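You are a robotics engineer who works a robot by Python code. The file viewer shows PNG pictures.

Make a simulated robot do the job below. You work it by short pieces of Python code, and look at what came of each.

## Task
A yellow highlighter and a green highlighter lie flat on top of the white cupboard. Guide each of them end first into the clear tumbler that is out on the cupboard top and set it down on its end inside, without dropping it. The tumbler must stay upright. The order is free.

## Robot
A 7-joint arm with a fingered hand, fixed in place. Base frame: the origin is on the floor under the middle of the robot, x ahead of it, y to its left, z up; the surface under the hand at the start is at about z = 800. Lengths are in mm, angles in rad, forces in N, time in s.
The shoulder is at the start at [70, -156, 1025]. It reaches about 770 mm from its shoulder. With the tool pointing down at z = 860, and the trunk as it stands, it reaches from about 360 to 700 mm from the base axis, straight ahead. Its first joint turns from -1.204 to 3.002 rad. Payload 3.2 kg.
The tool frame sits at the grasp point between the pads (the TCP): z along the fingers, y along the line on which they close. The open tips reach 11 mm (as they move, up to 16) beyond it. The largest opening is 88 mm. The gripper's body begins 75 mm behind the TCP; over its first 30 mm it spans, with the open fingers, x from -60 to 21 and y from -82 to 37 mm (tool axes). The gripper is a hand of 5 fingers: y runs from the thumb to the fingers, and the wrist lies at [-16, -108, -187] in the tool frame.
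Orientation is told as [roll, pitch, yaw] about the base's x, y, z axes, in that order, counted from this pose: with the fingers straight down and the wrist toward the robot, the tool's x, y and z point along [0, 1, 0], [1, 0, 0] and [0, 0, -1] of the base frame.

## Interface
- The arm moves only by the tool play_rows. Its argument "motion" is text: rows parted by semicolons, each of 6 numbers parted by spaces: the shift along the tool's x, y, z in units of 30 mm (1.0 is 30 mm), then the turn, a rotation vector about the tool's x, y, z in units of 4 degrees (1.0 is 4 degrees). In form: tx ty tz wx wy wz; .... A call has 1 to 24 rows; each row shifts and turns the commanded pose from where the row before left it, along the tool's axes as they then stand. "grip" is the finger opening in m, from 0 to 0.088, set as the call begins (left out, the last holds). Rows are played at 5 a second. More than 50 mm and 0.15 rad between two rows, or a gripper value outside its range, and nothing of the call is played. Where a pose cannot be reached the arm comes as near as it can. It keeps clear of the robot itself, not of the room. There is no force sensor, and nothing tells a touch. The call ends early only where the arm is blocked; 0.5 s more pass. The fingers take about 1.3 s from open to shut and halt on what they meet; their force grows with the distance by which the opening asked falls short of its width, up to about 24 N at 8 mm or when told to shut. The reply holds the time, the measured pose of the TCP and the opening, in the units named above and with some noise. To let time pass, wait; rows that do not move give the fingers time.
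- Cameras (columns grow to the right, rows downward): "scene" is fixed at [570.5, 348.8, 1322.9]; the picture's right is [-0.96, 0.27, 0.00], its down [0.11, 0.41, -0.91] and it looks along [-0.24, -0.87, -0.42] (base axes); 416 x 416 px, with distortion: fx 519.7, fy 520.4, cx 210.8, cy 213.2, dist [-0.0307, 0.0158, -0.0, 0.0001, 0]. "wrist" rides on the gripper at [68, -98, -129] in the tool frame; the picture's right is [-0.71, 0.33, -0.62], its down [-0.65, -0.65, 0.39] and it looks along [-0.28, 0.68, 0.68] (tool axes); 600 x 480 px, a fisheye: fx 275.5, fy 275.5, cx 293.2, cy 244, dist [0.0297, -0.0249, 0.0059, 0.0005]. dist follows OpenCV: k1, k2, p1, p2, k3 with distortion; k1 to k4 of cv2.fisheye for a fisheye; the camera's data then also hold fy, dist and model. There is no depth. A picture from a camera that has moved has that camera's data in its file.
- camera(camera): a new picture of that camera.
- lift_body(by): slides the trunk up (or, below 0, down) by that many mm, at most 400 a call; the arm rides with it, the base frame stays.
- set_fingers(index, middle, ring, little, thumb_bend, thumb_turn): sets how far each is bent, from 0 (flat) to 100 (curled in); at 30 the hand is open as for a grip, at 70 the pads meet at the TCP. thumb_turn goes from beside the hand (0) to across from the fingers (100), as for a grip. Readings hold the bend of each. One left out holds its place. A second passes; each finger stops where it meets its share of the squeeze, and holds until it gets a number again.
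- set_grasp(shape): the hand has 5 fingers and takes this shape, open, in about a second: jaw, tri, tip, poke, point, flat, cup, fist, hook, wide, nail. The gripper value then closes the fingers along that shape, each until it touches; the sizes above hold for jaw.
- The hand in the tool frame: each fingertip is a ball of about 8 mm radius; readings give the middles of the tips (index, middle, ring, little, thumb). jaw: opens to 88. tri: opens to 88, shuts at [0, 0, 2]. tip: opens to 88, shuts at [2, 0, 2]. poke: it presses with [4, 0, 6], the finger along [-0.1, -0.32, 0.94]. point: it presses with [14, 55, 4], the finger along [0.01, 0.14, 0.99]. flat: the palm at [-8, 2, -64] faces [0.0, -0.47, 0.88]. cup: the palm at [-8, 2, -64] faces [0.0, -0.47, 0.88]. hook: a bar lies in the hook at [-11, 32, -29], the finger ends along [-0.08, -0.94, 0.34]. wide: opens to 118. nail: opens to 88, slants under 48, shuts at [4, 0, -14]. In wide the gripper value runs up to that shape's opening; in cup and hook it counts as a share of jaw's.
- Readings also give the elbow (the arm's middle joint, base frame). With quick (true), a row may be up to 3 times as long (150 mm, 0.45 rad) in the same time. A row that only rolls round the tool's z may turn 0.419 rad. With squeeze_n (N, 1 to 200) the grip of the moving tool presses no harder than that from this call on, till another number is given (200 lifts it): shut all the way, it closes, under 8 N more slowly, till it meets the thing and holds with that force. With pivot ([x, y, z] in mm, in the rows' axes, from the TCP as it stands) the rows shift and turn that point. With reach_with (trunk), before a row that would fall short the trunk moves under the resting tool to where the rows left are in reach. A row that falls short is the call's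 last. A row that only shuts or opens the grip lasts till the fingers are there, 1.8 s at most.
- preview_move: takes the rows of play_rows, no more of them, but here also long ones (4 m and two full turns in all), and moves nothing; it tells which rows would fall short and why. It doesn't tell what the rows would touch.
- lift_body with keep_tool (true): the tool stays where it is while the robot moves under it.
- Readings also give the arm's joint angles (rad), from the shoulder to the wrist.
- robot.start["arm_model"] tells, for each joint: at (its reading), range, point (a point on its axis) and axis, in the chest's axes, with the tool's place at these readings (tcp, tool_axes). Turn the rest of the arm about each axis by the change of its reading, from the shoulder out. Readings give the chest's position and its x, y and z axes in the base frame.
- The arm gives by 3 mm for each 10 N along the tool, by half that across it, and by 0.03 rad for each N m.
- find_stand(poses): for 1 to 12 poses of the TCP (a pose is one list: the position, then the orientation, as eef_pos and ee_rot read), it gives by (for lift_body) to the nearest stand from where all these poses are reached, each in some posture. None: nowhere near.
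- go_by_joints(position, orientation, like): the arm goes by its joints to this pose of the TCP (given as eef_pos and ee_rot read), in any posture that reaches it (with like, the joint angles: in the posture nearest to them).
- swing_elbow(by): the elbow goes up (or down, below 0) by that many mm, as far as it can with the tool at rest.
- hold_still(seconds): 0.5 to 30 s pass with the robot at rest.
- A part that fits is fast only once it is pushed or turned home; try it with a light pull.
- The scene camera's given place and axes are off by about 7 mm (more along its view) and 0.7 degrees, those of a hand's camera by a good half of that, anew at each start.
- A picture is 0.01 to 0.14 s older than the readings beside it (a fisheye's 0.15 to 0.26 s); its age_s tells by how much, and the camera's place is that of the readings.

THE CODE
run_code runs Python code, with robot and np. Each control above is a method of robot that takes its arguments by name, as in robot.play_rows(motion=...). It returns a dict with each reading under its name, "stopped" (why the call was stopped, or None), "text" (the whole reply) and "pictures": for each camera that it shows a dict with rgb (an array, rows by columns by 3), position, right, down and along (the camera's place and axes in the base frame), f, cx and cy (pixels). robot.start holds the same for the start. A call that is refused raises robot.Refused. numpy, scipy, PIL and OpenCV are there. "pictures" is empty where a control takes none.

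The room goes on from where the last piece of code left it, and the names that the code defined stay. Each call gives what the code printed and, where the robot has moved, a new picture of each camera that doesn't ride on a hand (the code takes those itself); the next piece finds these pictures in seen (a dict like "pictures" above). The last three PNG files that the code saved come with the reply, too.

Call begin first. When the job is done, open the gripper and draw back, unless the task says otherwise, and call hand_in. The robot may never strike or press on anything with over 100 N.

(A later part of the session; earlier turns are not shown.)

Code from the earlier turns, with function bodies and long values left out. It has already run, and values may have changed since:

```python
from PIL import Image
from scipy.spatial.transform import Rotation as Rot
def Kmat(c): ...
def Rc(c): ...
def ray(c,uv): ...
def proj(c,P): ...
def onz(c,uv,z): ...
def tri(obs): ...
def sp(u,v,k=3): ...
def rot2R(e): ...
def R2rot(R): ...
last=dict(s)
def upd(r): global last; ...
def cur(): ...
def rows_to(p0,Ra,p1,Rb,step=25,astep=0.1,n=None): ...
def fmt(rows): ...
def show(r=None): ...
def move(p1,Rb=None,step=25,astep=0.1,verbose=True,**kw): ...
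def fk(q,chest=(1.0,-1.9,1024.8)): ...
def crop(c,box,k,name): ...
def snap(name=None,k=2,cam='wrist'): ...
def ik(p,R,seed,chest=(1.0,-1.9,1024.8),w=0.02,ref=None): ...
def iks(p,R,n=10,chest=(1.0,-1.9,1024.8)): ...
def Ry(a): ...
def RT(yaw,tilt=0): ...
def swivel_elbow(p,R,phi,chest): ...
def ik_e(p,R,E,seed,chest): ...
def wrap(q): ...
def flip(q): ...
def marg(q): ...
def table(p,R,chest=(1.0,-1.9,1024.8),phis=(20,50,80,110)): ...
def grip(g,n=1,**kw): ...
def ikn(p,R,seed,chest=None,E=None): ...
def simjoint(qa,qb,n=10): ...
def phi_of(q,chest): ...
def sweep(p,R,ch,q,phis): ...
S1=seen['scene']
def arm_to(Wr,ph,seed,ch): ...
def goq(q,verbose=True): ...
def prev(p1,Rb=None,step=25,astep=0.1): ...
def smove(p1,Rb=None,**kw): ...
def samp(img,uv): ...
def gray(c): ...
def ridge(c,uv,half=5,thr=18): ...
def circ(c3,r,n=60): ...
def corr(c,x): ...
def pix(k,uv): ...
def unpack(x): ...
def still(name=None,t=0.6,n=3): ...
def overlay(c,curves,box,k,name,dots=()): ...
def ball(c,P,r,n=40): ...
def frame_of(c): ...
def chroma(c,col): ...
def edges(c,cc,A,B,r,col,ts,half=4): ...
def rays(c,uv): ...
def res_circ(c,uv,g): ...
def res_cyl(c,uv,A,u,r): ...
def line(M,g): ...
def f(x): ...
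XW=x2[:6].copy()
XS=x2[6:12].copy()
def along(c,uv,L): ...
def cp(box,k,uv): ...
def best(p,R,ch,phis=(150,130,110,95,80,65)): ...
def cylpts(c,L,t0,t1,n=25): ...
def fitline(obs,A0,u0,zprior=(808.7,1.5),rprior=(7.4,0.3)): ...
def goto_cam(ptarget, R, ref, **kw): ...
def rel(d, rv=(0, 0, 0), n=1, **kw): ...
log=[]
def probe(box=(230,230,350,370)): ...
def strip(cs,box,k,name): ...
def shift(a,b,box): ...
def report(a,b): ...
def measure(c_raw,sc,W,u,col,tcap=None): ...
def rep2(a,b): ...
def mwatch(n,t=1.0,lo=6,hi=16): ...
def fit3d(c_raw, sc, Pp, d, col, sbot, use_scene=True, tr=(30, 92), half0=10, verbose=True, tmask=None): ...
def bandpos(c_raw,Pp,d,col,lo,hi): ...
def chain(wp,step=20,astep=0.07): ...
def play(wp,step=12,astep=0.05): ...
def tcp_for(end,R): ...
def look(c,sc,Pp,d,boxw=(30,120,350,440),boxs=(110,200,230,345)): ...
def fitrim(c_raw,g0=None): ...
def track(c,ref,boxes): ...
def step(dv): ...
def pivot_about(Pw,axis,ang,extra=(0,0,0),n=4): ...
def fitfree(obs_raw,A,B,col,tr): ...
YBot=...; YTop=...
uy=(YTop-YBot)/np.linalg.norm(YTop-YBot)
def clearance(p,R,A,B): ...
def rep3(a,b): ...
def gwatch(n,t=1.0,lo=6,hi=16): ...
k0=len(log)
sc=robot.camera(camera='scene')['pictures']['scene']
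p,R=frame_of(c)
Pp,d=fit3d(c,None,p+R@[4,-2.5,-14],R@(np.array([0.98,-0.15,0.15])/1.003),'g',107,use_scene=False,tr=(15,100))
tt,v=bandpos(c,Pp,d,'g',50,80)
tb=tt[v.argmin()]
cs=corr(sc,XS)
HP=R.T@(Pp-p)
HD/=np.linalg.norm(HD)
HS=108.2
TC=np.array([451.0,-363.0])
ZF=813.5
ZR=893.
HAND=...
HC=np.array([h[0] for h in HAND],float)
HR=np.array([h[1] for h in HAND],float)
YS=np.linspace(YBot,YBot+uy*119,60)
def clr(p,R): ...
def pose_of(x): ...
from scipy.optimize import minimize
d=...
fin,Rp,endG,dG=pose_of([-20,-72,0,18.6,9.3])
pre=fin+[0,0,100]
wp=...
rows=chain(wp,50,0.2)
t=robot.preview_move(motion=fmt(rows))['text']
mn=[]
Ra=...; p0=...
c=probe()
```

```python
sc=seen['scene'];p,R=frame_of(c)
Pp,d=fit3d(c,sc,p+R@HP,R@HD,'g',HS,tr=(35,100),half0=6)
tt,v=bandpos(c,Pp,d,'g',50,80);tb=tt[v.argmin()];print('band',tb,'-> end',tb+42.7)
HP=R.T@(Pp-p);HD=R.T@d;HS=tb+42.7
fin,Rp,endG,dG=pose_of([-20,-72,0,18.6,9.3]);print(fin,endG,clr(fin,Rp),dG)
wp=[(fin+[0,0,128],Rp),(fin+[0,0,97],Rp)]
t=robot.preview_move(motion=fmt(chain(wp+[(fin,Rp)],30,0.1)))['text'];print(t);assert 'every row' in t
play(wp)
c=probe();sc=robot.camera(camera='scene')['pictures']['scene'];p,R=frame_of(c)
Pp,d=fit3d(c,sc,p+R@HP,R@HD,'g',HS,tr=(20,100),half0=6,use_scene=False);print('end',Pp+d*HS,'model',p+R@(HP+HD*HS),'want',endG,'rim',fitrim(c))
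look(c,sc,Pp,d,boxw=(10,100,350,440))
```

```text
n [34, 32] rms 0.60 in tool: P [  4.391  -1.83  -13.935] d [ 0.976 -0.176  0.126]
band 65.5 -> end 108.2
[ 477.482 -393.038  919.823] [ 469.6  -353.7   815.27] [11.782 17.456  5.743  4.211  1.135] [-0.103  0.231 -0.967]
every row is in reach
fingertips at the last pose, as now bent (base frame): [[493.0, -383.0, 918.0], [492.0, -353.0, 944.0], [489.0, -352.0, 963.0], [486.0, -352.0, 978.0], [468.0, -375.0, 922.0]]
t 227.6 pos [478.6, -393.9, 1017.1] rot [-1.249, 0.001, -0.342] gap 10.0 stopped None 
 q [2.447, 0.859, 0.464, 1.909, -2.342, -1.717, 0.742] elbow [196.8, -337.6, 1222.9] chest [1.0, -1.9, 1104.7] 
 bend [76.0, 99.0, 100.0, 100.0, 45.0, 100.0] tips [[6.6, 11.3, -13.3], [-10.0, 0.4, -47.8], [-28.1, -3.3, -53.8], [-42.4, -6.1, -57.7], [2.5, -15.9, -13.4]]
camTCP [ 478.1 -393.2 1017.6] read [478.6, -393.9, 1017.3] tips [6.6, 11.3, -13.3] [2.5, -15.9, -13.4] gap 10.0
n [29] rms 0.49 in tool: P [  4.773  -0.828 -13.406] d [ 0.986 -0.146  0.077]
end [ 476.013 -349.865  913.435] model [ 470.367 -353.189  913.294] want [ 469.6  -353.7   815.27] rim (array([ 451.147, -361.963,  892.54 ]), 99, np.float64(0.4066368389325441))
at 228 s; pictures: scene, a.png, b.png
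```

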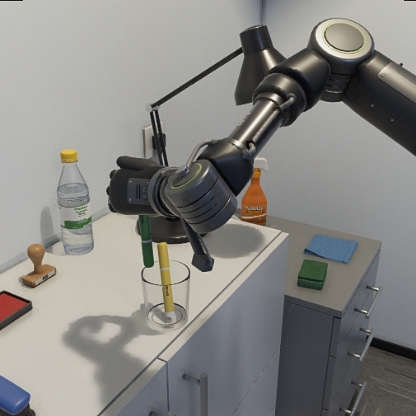

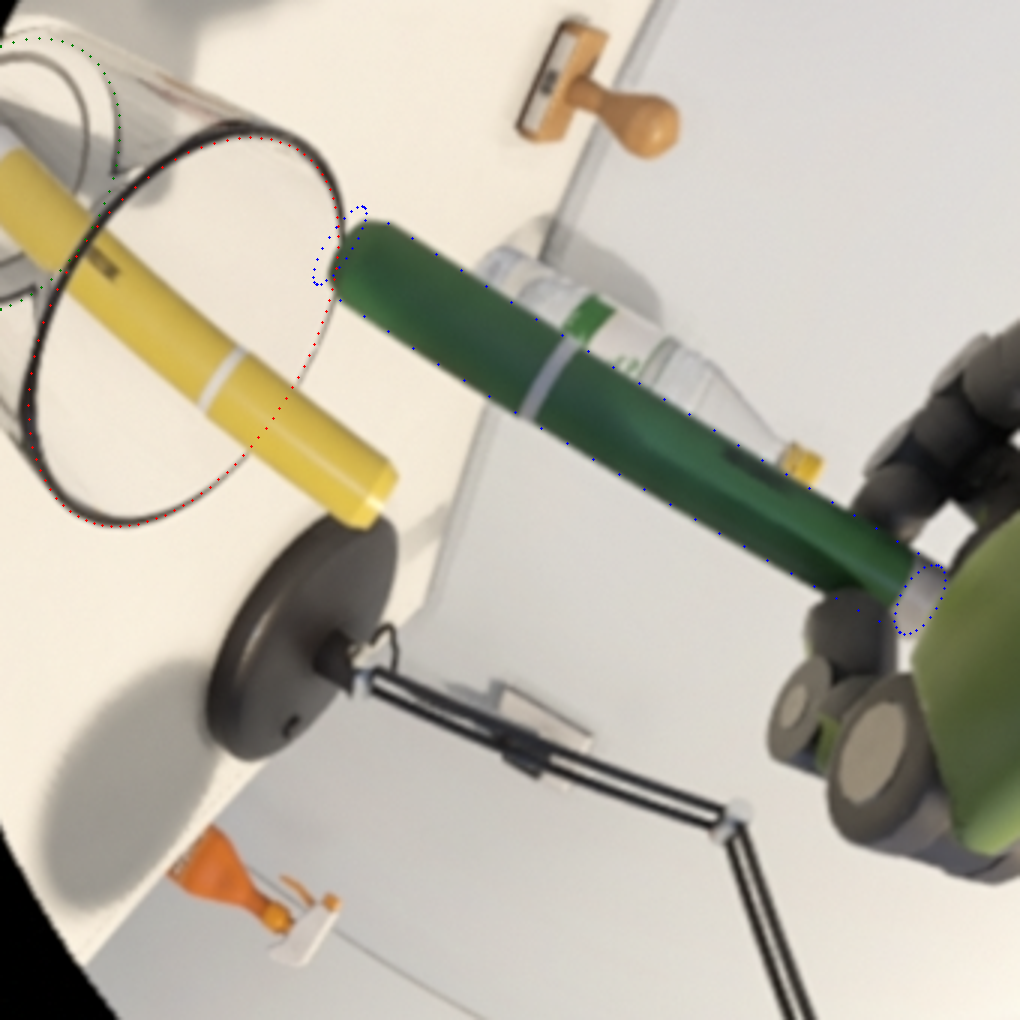

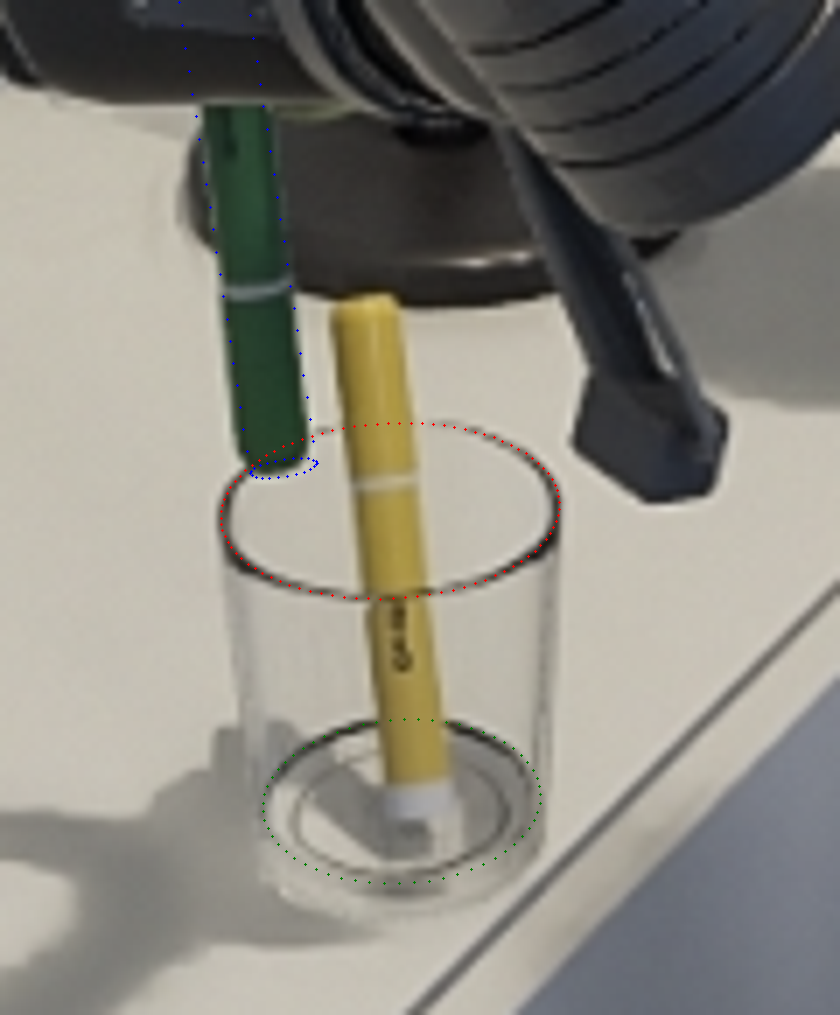

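```python
Pp,d=fit3d(c,sc,Pp,d,'g',HS,tr=(25,100),half0=4)
tt,v=bandpos(c,Pp,d,'g',50,80);tb=tt[v.argmin()];print('band',tb,'end',Pp+d*HS)
tt,v=bandpos(c,Pp,d,'g',-12,10);print('plug',tt[np.gradient(v).argmax()])
cc=corr(c,XW);cs=corr(sc,XS)
print('band tri',tri([(cc,cp((10,100),3,(551,378))),(cs,cp((110,200),7,(257,286)))]))
look(c,sc,Pp,d,boxw=(10,100,350,440))
```

```text
n [30, 29] rms 0.37 in tool: P [  4.738  -1.25  -13.825] d [ 0.987 -0.136  0.089]
band 66.0 end [ 476.342 -350.939  913.129]
plug -5.25
band tri (array([ 478.328, -359.041,  954.907]), array([0.304, 0.304]))
at 228 s; pictures: a.png, b.png
```

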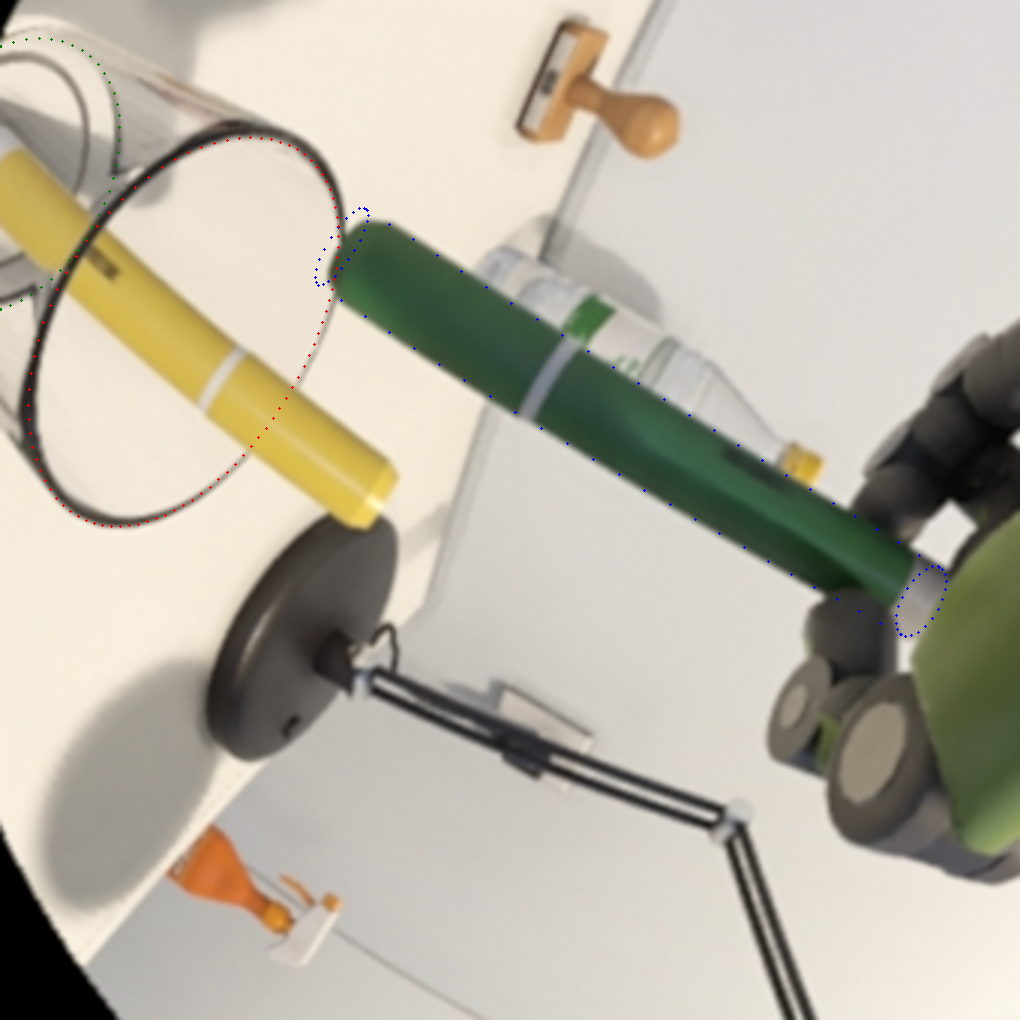

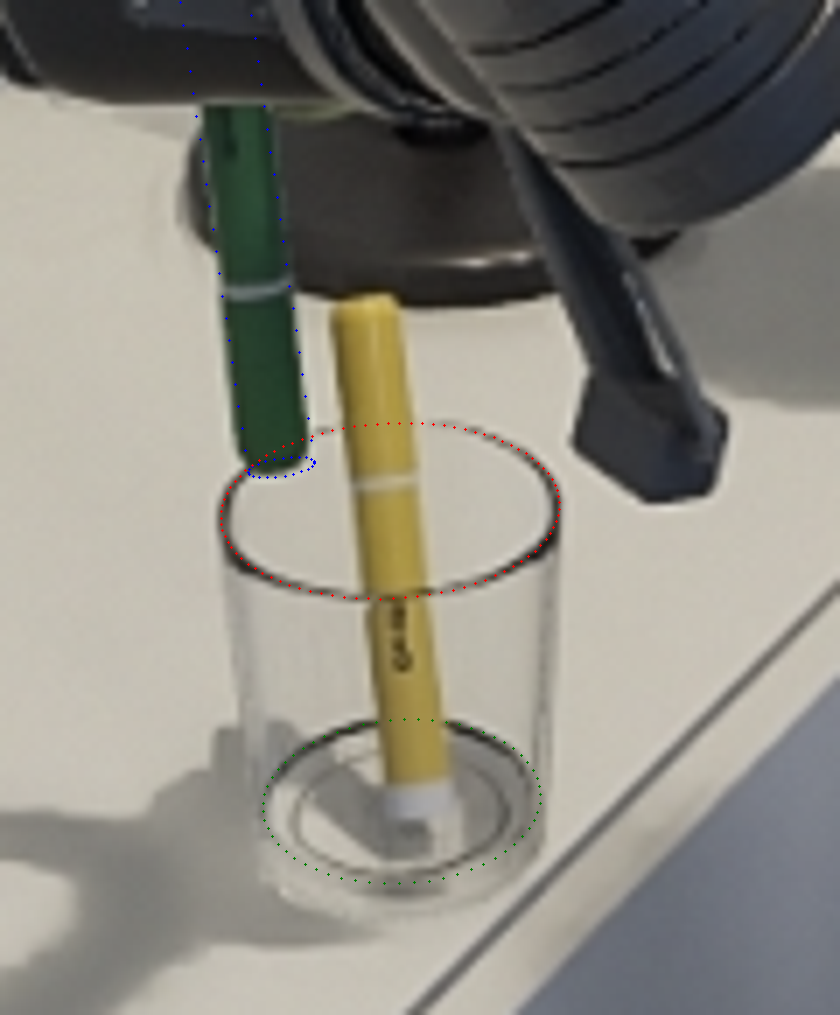

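```python
HP=R.T@(Pp-p);HD=np.array([0.987,-0.13,0.092]);HD/=np.linalg.norm(HD);HS=108.0
def cost(y):
    x=np.r_[-20,y];p_,R_,end,d_=pose_of(x);c_=clr(p_,R_)
    need=np.array([9,9,6,4,2.5]);lean=np.degrees(np.arccos(-d_[2]))
    return np.sum(np.maximum(need-c_,0)**2)+0.3*max(c_[4]-2.5,0)-0.2*lean+0.01*y[1]**2
so=minimize(cost,[-73,1,18,9],method='Nelder-Mead');xg=np.r_[-20,so.x]
fin,Rp,endG,dG=pose_of(xg);print(xg,fin,endG,clr(fin,Rp),dG)
def adjust(ptgt,Rtgt,c,n=4):
    p,R=frame_of(c);return rel(np.array(ptgt)-p,Rot.from_matrix(Rtgt@R.T).as_rotvec(),n=n)
adjust(fin+[0,0,97],Rp,c)
def status(show_=True,tr=(25,100),use_scene=True):
    global c,sc,p,R,Pp,d
    c=probe();sc=robot.camera(camera='scene')['pictures']['scene'];p,R=frame_of(c)
    Pp,d=fit3d(c,sc,p+R@HP,R@HD,'g',HS,tr=tr,half0=5,use_scene=use_scene);print('end',Pp+d*HS,'model',p+R@(HP+HD*HS),'want',endG,'clr',clr(p,R).round(1))
    if show_: look(c,sc,Pp,d,boxw=(30,100,370,440))
status(False)
e=Pp+d*HS;dxy=endG[:2]-e[:2];print(dxy)
if np.linalg.norm(dxy)<5:
    rel([dxy[0],dxy[1],0]);rel([0,0,-42],n=7);status(tr=(20,70))
```

```text
[-20.    -73.752   0.214  20.15    6.051] [ 473.192 -394.838  920.963] [ 471.15  -356.949  815.086] [ 8.949 17.468  8.005  3.957  2.5  ] [-0.054  0.22  -0.974]
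camTCP [ 473.9 -392.7 1017.9] read [473.9, -393.9, 1016.0] tips [6.6, 11.3, -13.3] [2.5, -15.9, -13.4] gap 10.0
n [28, 21] rms 0.34 in tool: P [  4.737  -1.169 -13.641] d [ 0.987 -0.145  0.071]
end [ 470.587 -352.407  912.663] model [ 471.379 -354.768  912.052] want [ 471.15  -356.949  815.086] clr [ 83.6 113.7  28.7  99.   99. ]
[ 0.563 -4.542]
camTCP [ 474.6 -399.3  975.1] read [474.0, -398.6, 974.7] tips [6.6, 11.3, -13.3] [2.5, -15.9, -13.4] gap 10.0
n [23, 17] rms 0.54 in tool: P [  4.738  -1.167 -13.635] d [ 0.987 -0.147  0.067]
end [ 471.506 -358.549  869.972] model [ 472.341 -361.456  869.223] want [ 471.15  -356.949  815.086] clr [41.8 71.6 11.7  6.9  6.6]
at 233 s; pictures: scene, a.png, b.png
```

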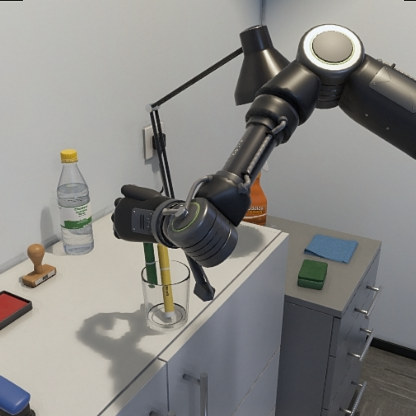

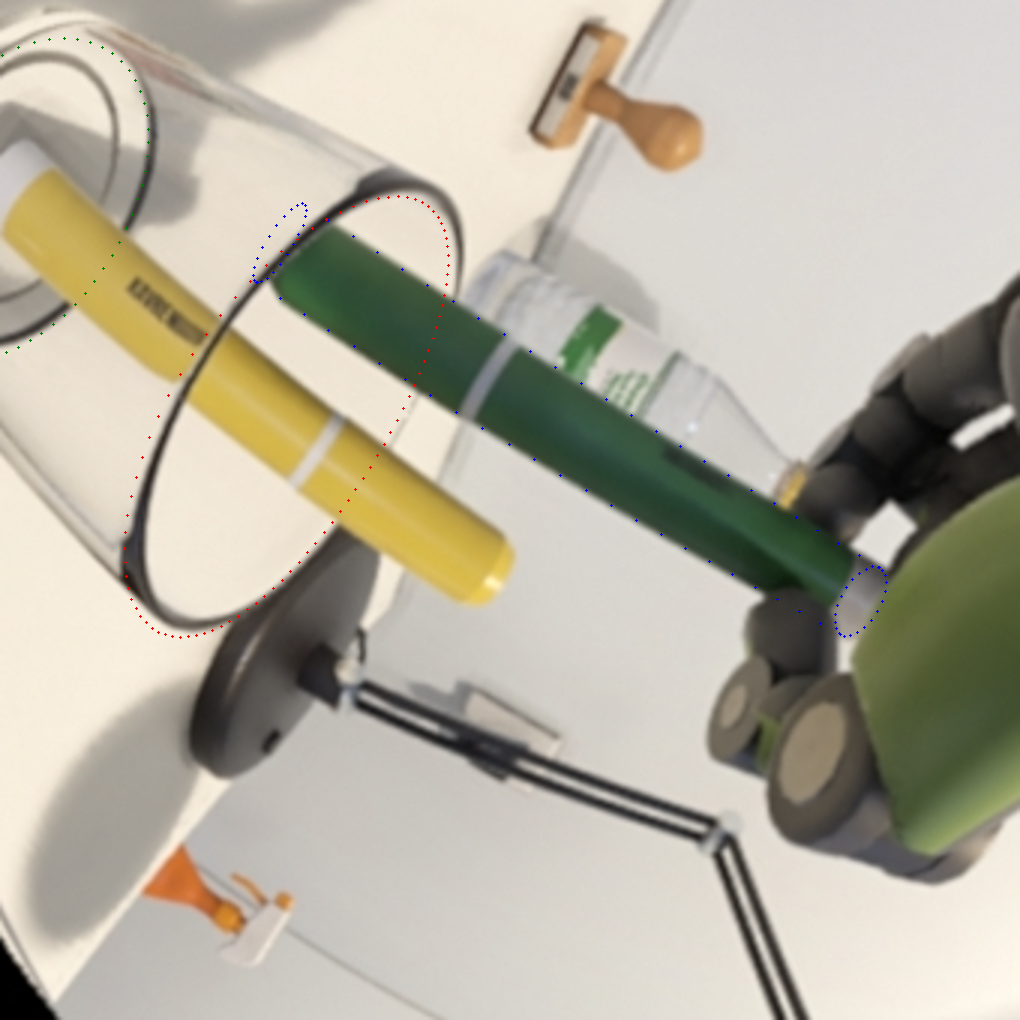

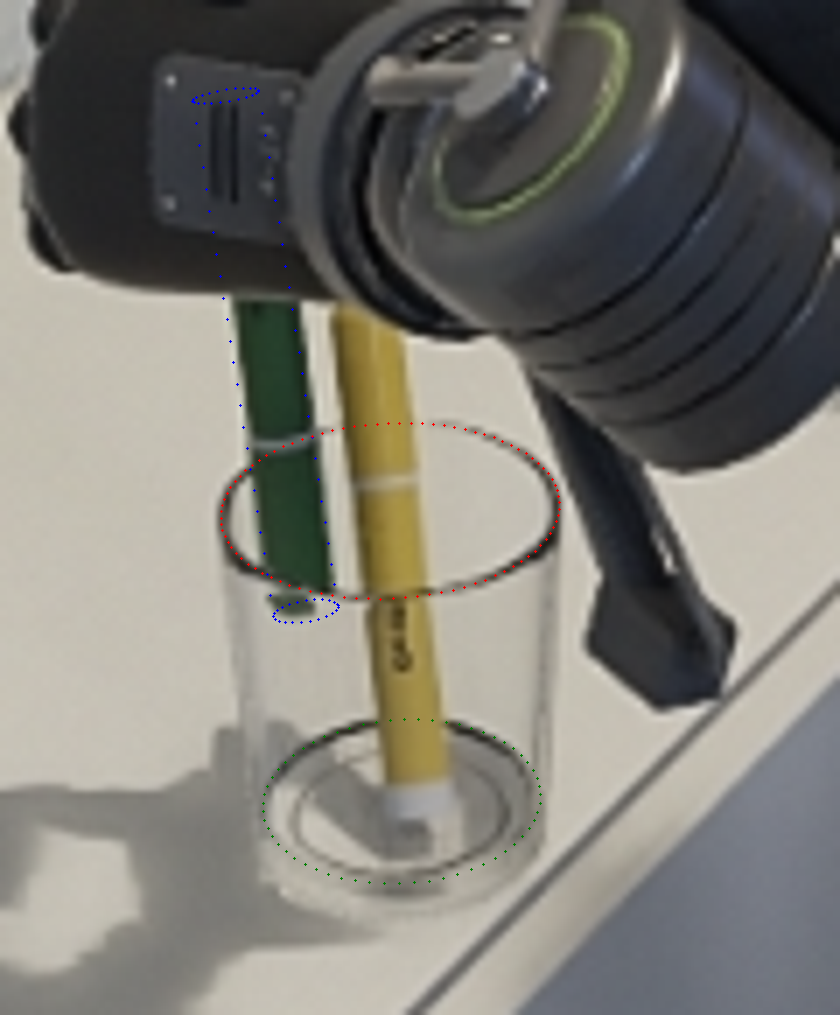

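```python
HP=R.T@(Pp-p);HD=np.array([0.987,-0.142,0.075]);HD/=np.linalg.norm(HD)
rel([-0.7,3,-22],n=4);status(False,tr=(15,55),use_scene=False)
rel([0,0,-20],n=4);status(tr=(10,40),use_scene=False);print(fitrim(c));show()
```

```text
camTCP [ 473.2 -396.2  951.2] read [473.2, -396.8, 952.5] tips [6.6, 11.3, -13.3] [2.5, -15.9, -13.4] gap 10.0
n [21] rms 0.33 in tool: P [  4.72   -1.534 -13.984] d [ 0.983 -0.079  0.168]
end [ 473.067 -367.478  843.563] model [ 470.294 -356.437  845.783] want [ 471.15  -356.949  815.086] clr [23.2 47.5  7.4  6.5  6.7]
camTCP [ 473.9 -394.8  932. ] read [473.4, -396.3, 932.7] tips [6.6, 11.3, -13.3] [2.5, -15.9, -13.4] gap 10.0
n [23] rms 0.38 in tool: P [  4.679  -1.655 -13.847] d [ 0.985 -0.082  0.149]
end [ 473.926 -364.37   824.559] model [ 470.859 -355.232  826.483] want [ 471.15  -356.949  815.086] clr [13.7 28.3  6.7  4.4  4. ]
(array([ 453.396, -349.403,  893.715]), 24, np.float64(0.21476023439670464))
t 236.3 pos [473.4, -396.3, 932.7] rot [-1.288, 0.002, -0.351] gap 10.0 stopped None 
 q [2.217, 0.749, 0.4, 1.854, -2.365, -1.679, 0.983] elbow [237.9, -316.5, 1198.4] chest [1.2, -1.9, 1104.8] 
 bend [76.0, 99.0, 100.0, 100.0, 45.0, 100.0] tips [[6.6, 11.3, -13.3], [-10.0, 0.4, -47.8], [-28.1, -3.3, -53.8], [-42.4, -6.1, -57.7], [2.5, -15.9, -13.4]]
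at 236 s; pictures: scene, a.png, b.png
```

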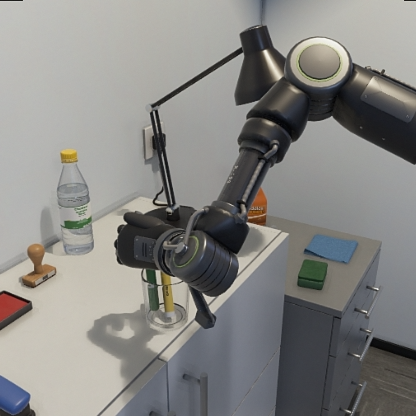

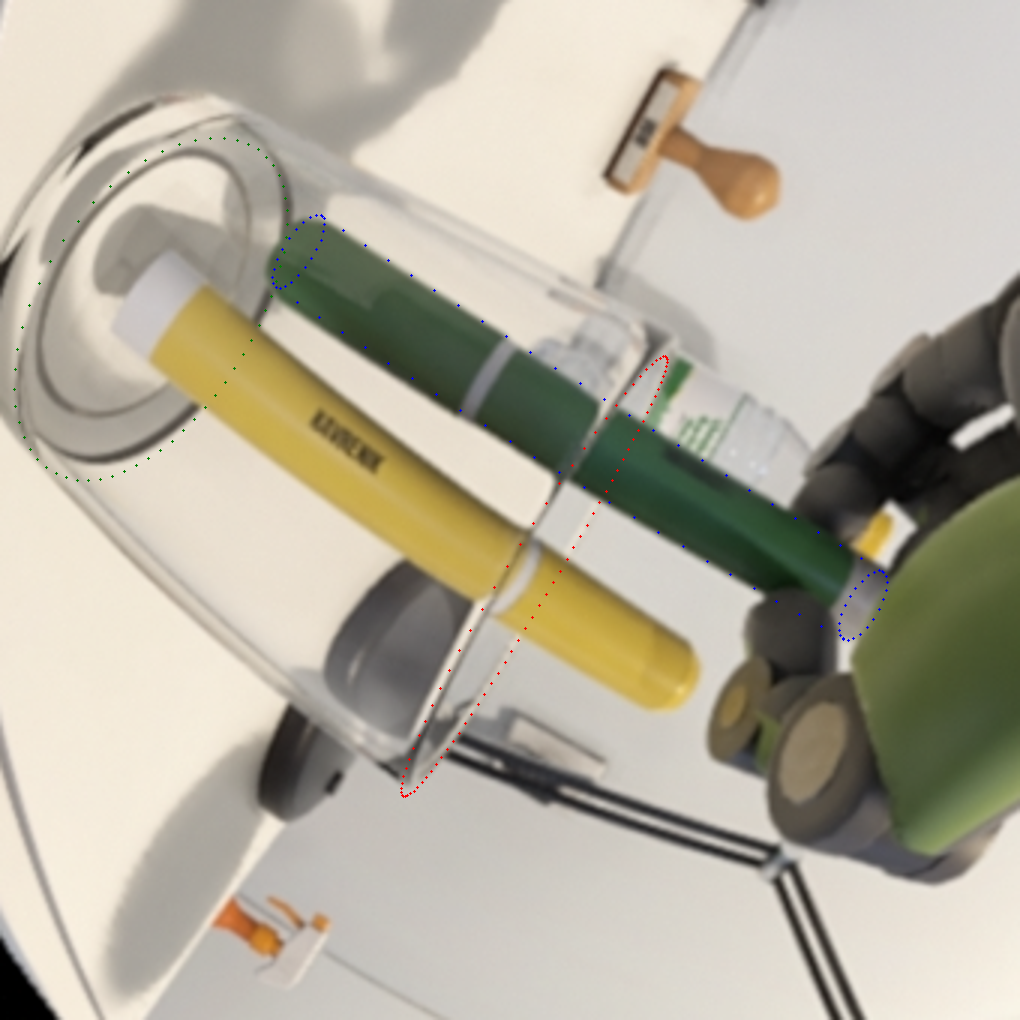

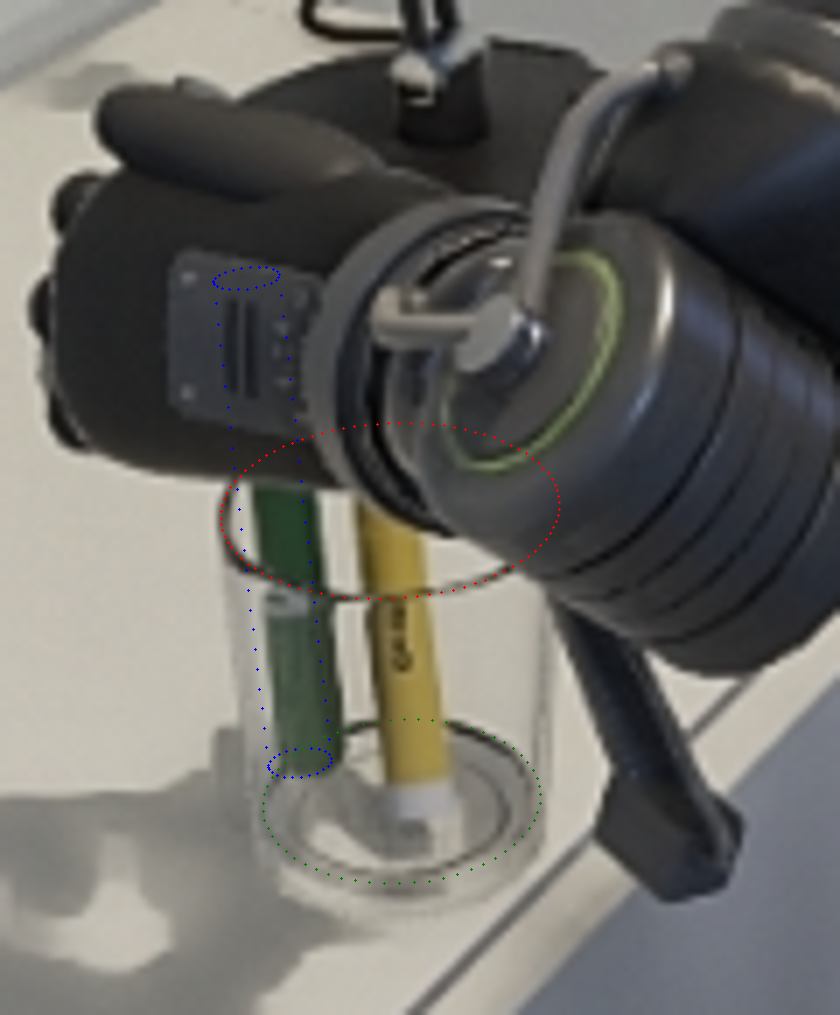

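```python
ref=c;BX=[(180,210,208,242),(295,255,325,282),(278,298,312,335),(300,283,325,310),(116,168,150,205)]
def hit(c):
    tr=track(c,ref,BX);return tr
c=step([0,0,-6]);ref=c
for i in range(7):
    c=step([0,0,-1.5]);tr=track(c,ref,BX)
    if np.linalg.norm(tr[0])>0.9 or np.linalg.norm(tr[2])>0.5 or np.linalg.norm(tr[3])>0.6: break
sc=robot.camera(camera='scene')['pictures']['scene'];p,R=frame_of(c);Pp=p+R@HP;d=R@HD
look(c,sc,Pp,d,boxw=(30,100,370,440))
```

```text
camTCP [ 472.2 -396.6  926.9] read [473.5, -395.7, 926.1] tips [6.6, 11.3, -13.3] [2.5, -15.9, -13.4] gap 10.0
    end [ 469.3 -356.9  821.4] band/index/thumb [-0.07  0.01] [0.06 0.02] [-0.05  0.01] [ 0.15 -0.21] [0.61 0.17]
camTCP [ 473.3 -396.1  925.8] read [471.8, -395.7, 925.9] tips [6.6, 11.3, -13.3] [2.5, -15.9, -13.4] gap 10.0
    end [ 470.3 -356.3  820.4] band/index/thumb [0.02 0.01] [0.09 0.01] [0.   0.01] [ 0.01 -0.02] [0.41 0.3 ]
camTCP [ 472.1 -396.5  925.1] read [472.9, -398.2, 925.1] tips [6.6, 11.3, -13.3] [2.5, -15.9, -13.4] gap 10.0
    end [ 469.3 -356.8  819.7] band/index/thumb [0.01 0.02] [0.06 0.15] [-0.02  0.01] [ 0.01 -0.05] [0.85 0.44]
camTCP [ 473.5 -395.6  923.2] read [473.2, -397.1, 921.9] tips [6.6, 11.3, -13.3] [2.5, -15.9, -13.4] gap 10.0
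    end [ 470.6 -355.8  817.8] band/index/thumb [-0.05  0.08] [ 0.1  -0.09] [-0.    0.02] [ 0.03 -0.11] [0.64 0.43]
camTCP [ 472.5 -395.3  920.9] read [472.8, -396.8, 921.0] tips [6.6, 11.3, -13.3] [2.5, -15.9, -13.4] gap 10.0
    end [ 469.6 -355.5  815.5] band/index/thumb [ 0.22 -0.11] [0.04 0.09] [-0.01  0.01] [0.05 0.01] [ 0.99 -0.05]
camTCP [ 472.9 -395.2  921.7] read [472.4, -396.4, 919.9] tips [6.6, 11.3, -13.3] [2.5, -15.9, -13.4] gap 10.1
    end [ 470.2 -355.4  816.3] band/index/thumb [1.12 0.29] [ 0.21 -0.04] [0.32 0.24] [0.58 0.23] [1.71 0.22]
at 242 s; pictures: scene, a.png, b.png
```

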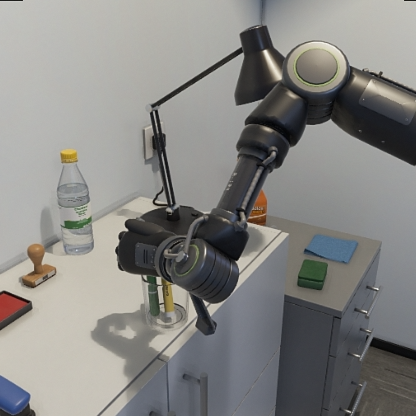

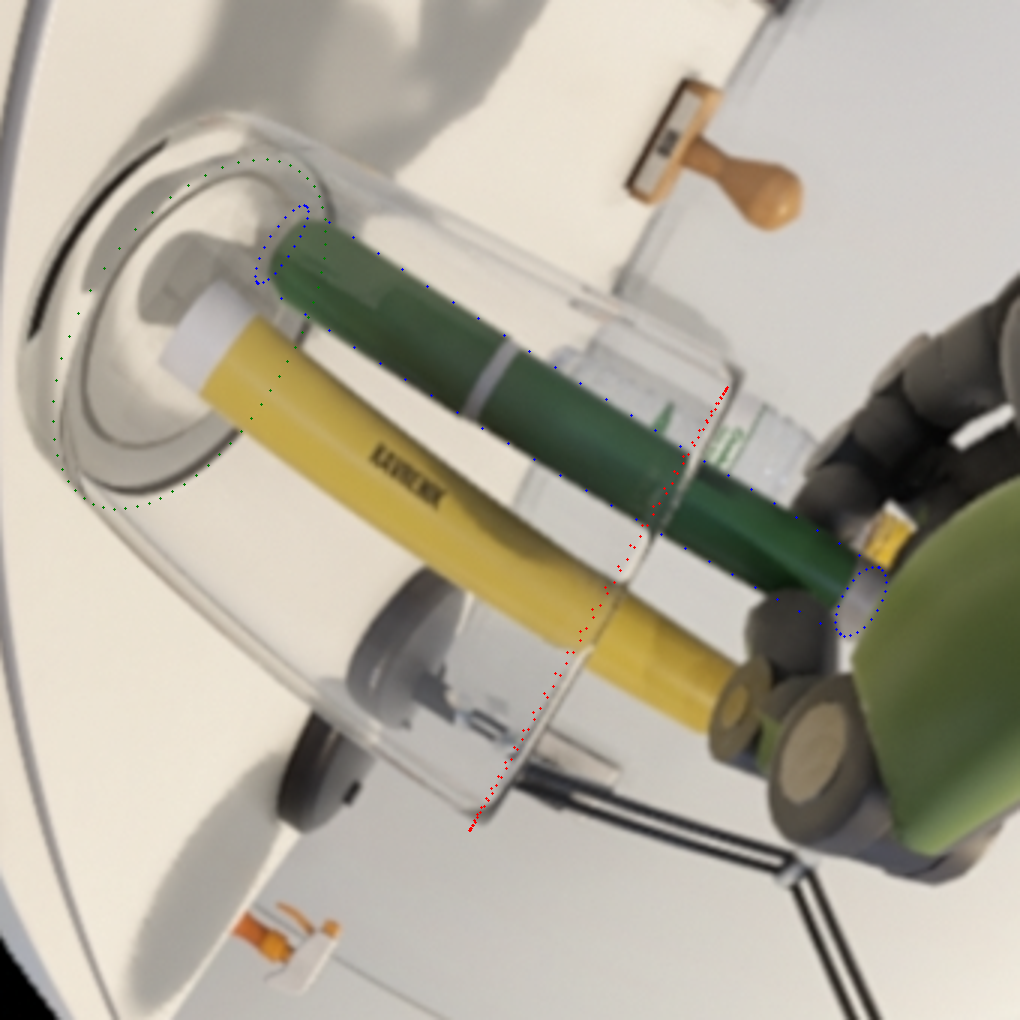

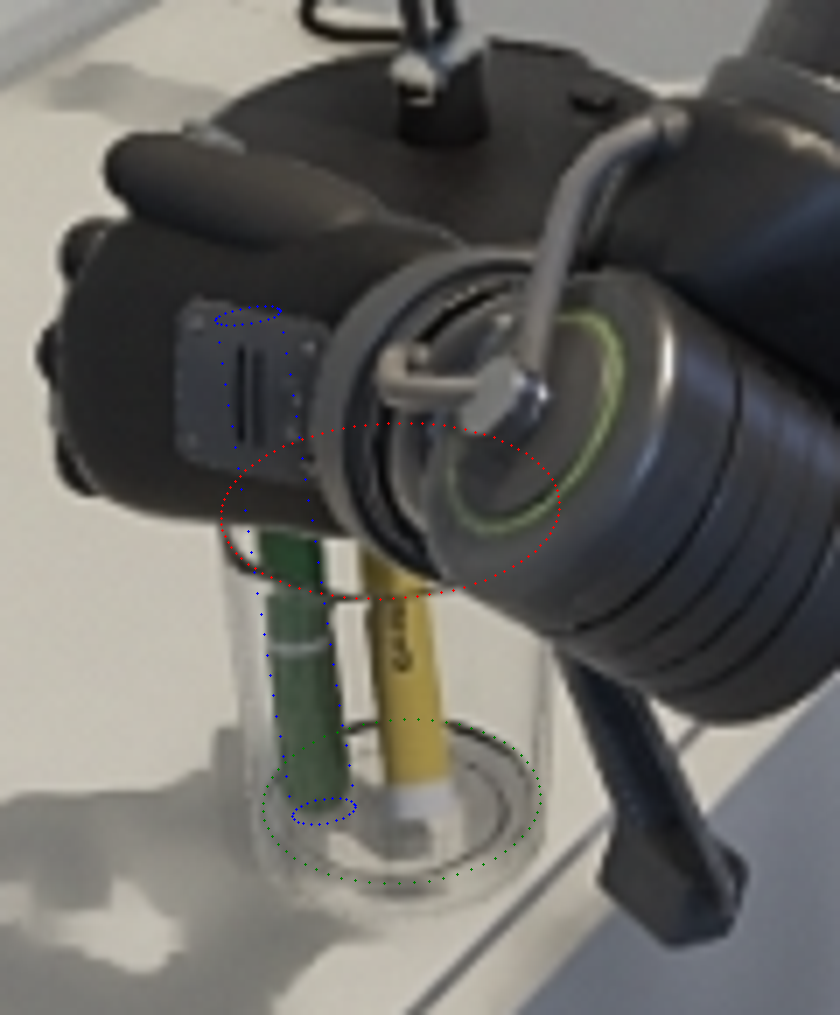

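```python
c=step([0,0,-0.9]);cb=c
tr=track(c,ref,BX)
if tr[0][0]>1.1 or np.linalg.norm(tr[0])>1.3:
    grip(0.026,3,squeeze_n=5)
    c=probe()
sc=robot.camera(camera='scene')['pictures']['scene']
crop(c,(30,100,370,440),3,'a.png');crop(sc,(110,200,230,345),7,'b.png')
```

```text
camTCP [ 472.7 -396.1  919.7] read [472.9, -396.3, 920.0] tips [6.6, 11.3, -13.3] [2.1, -16.2, -14.3] gap 10.1
    end [ 470.2 -356.3  814.3] band/index/thumb [1.62 1.54] [0.08 0.07] [0.95 0.48] [1.21 0.55] [1.5  1.45]
camTCP [ 472.5 -396.6  919.4] read [473.4, -396.4, 918.0] tips [4.0, 21.3, -12.8] [2.0, -22.3, -13.8] gap 25.8
at 246 s; pictures: scene, a.png, b.png
```

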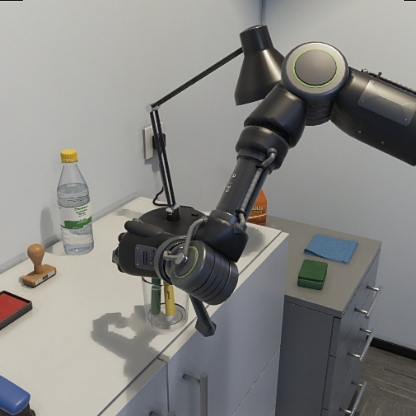

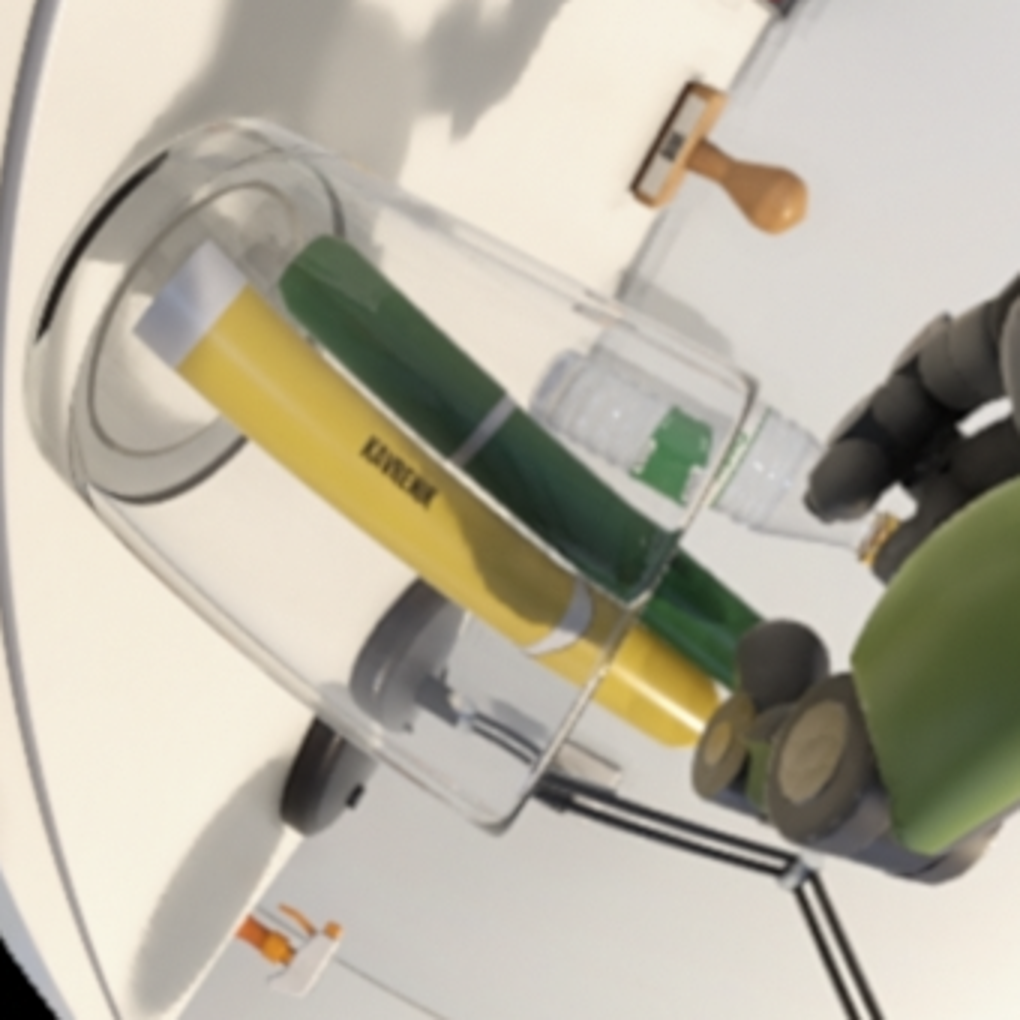

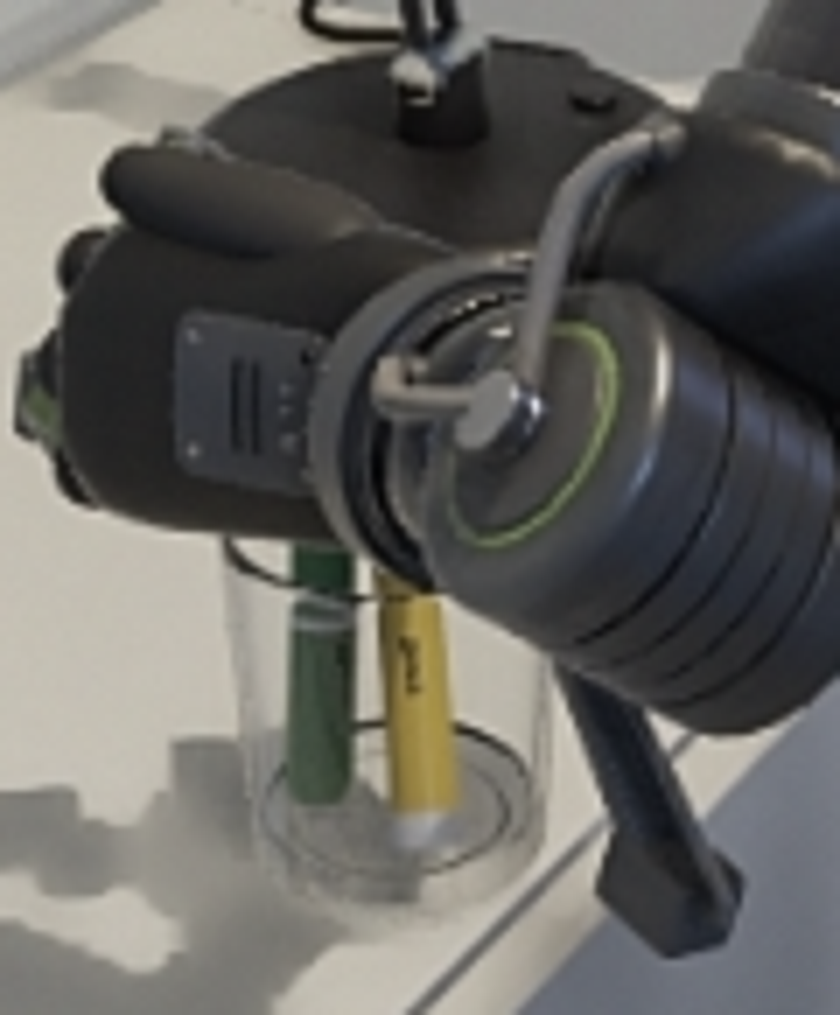

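```python
rel([4,14,22],n=5)
rel([2,8,60],n=6)
c=probe();sc=robot.camera(camera='scene')['pictures']['scene'];show()
Image.fromarray(c['rgb']).resize((1200,960),Image.BICUBIC).save('w.png');crop(sc,(110,200,230,345),7,'b.png')
```

```text
camTCP [ 478.7 -373.  1000.7] read [479.2, -372.4, 1001.0] tips [4.0, 21.3, -12.8] [2.0, -22.3, -13.8] gap 25.8
t 249.4 pos [479.2, -372.4, 1001.0] rot [-1.288, 0.0, -0.351] gap 25.8 stopped None 
 q [2.377, 0.745, 0.463, 1.901, -2.283, -1.747, 0.836] elbow [217.9, -316.2, 1227.0] chest [0.7, -1.4, 1103.4] 
 bend [72.0, 94.0, 95.0, 96.0, 45.0, 100.0] tips [[4.0, 21.3, -12.8], [-9.6, -0.8, -41.4], [-27.8, -3.7, -48.4], [-41.8, -7.3, -52.7], [2.0, -22.3, -13.8]]
at 249 s; pictures: scene, w.png, b.png
```

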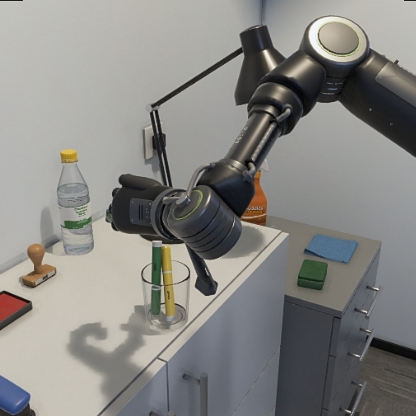

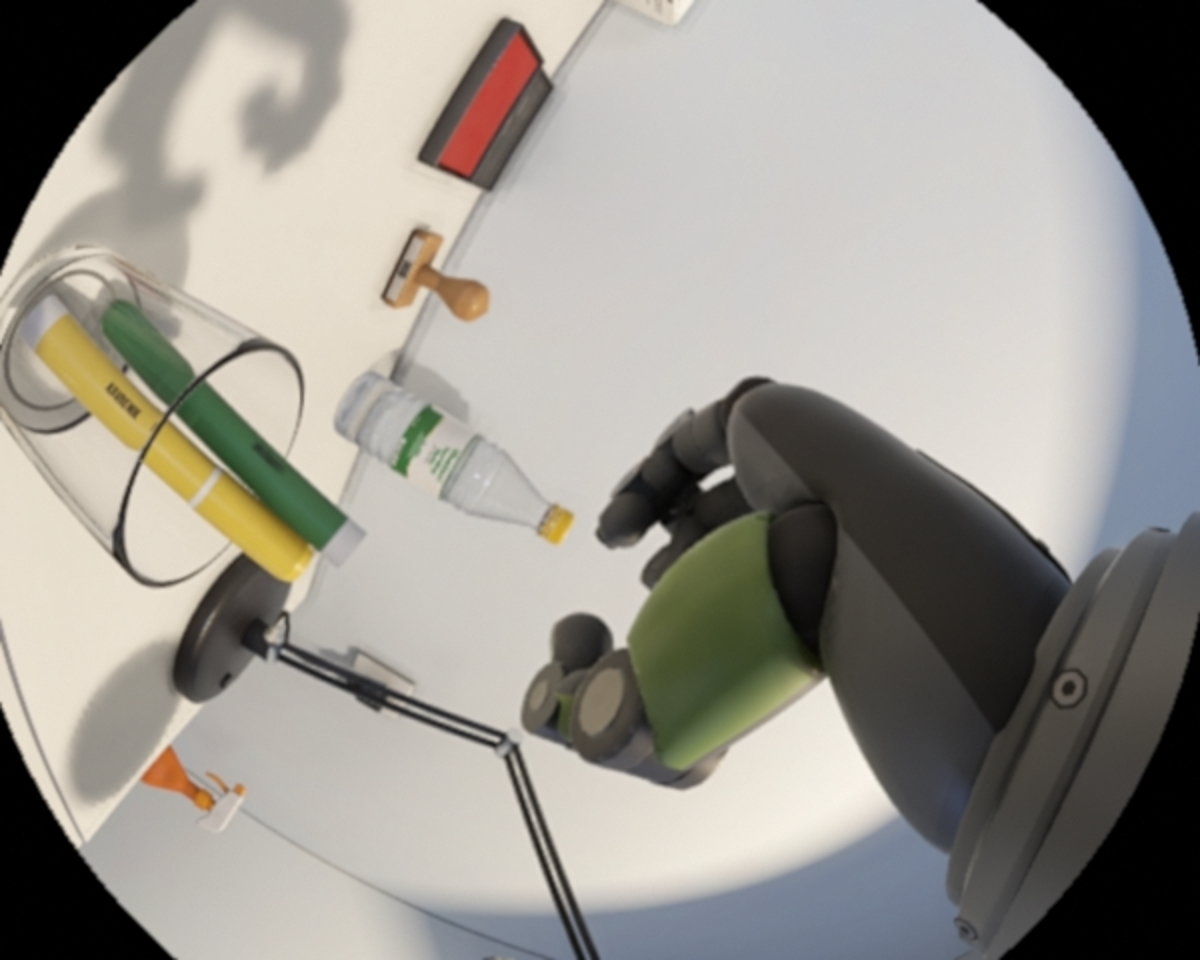

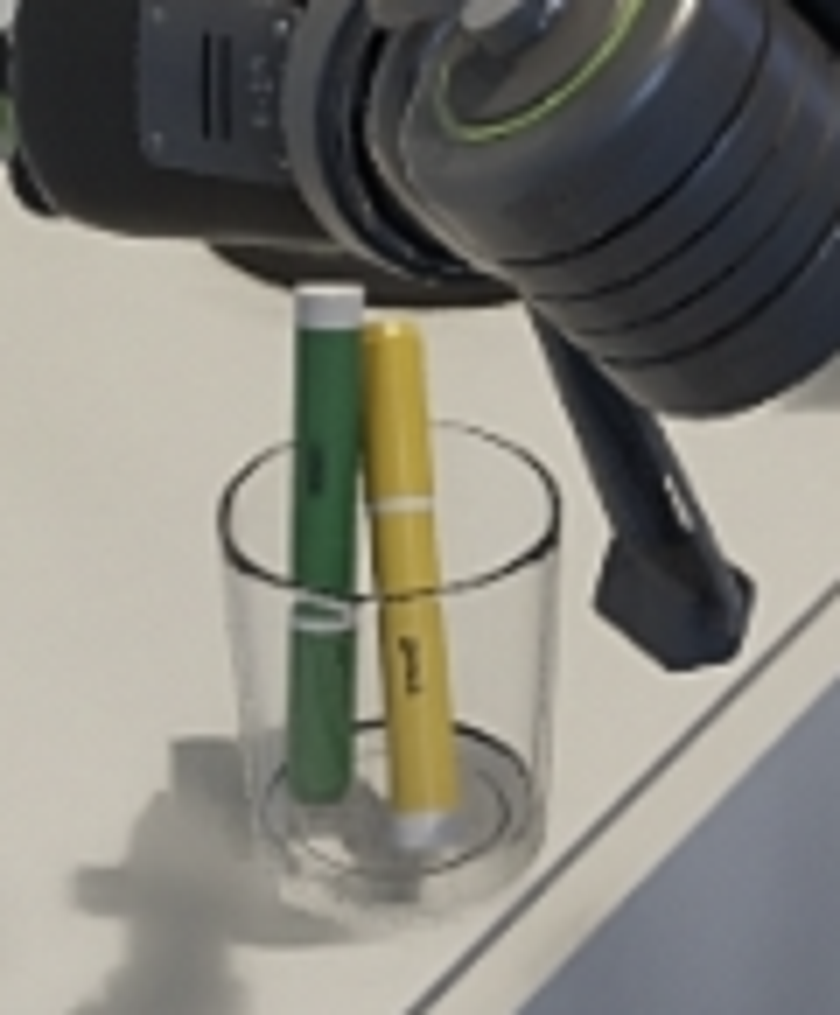

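```python
smove([480,-370,1050],RT(-20,-45),verbose=False)
smove([480,-370,1060],RT(-15,0),verbose=False)
F1=still('w.png');sa=robot.camera(camera='scene')['pictures']['scene']
print('rim',fitrim(F1))
r=upd(robot.set_grasp(shape='jaw'));grip(0.088,2,squeeze_n=200)
r=upd(robot.lift_body(by=90))
upd(robot.hold_still(seconds=5));show()
sb=robot.camera(camera='scene')['pictures']['scene']
print('tumbler region change over 8 s',shift(sa,sb,(138,236,195,335)))
for n_,b in {'rim':(138,268,152,292),'stamp':(18,240,60,290),'bottle':(55,148,96,256),'lampbase':(134,205,212,245),'shade':(232,24,308,108),'pad':(0,288,35,330),'stapler':(0,375,36,414)}.items(): print(n_,shift(S1,sb,b))
Image.fromarray(np.hstack([S1['rgb'],sb['rgb']])).resize((1664,832),Image.BICUBIC).save('a.png')
crop(sb,(110,200,230,345),7,'b.png')
```

```text
rim (array([ 450.587, -363.14 ,  891.649]), 99, np.float64(0.1280831007853151))
t 261.8 pos [478.9, -370.3, 1149.9] rot [-0.001, 0.0, -0.262] gap 86.6 stopped None 
 q [2.803, 1.543, 0.77, 1.805, -1.758, -1.417, 0.492] elbow [99.1, -403.7, 1211.4] chest [1.2, -2.6, 1194.7] 
 bend [31.0, 30.0, 30.0, 30.0, 30.0, 98.0] tips [[9.0, 47.8, -0.6], [-10.2, 52.2, 3.4], [-28.2, 50.8, -1.1], [-45.4, 46.9, -20.7], [-0.7, -51.9, 4.1]]
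tumbler region change over 8 s [-0.07 -0.06]
rim [-0.37 -0.23]
stamp [ 0.01 -0.02]
bottle [-0.02 -0.02]
lampbase [ 0.02 -0.05]
shade [-0.3   0.32]
pad [-0.1   0.08]
stapler [-0.01 -0.02]
at 262 s; pictures: scene, w.png, a.png, b.png
```

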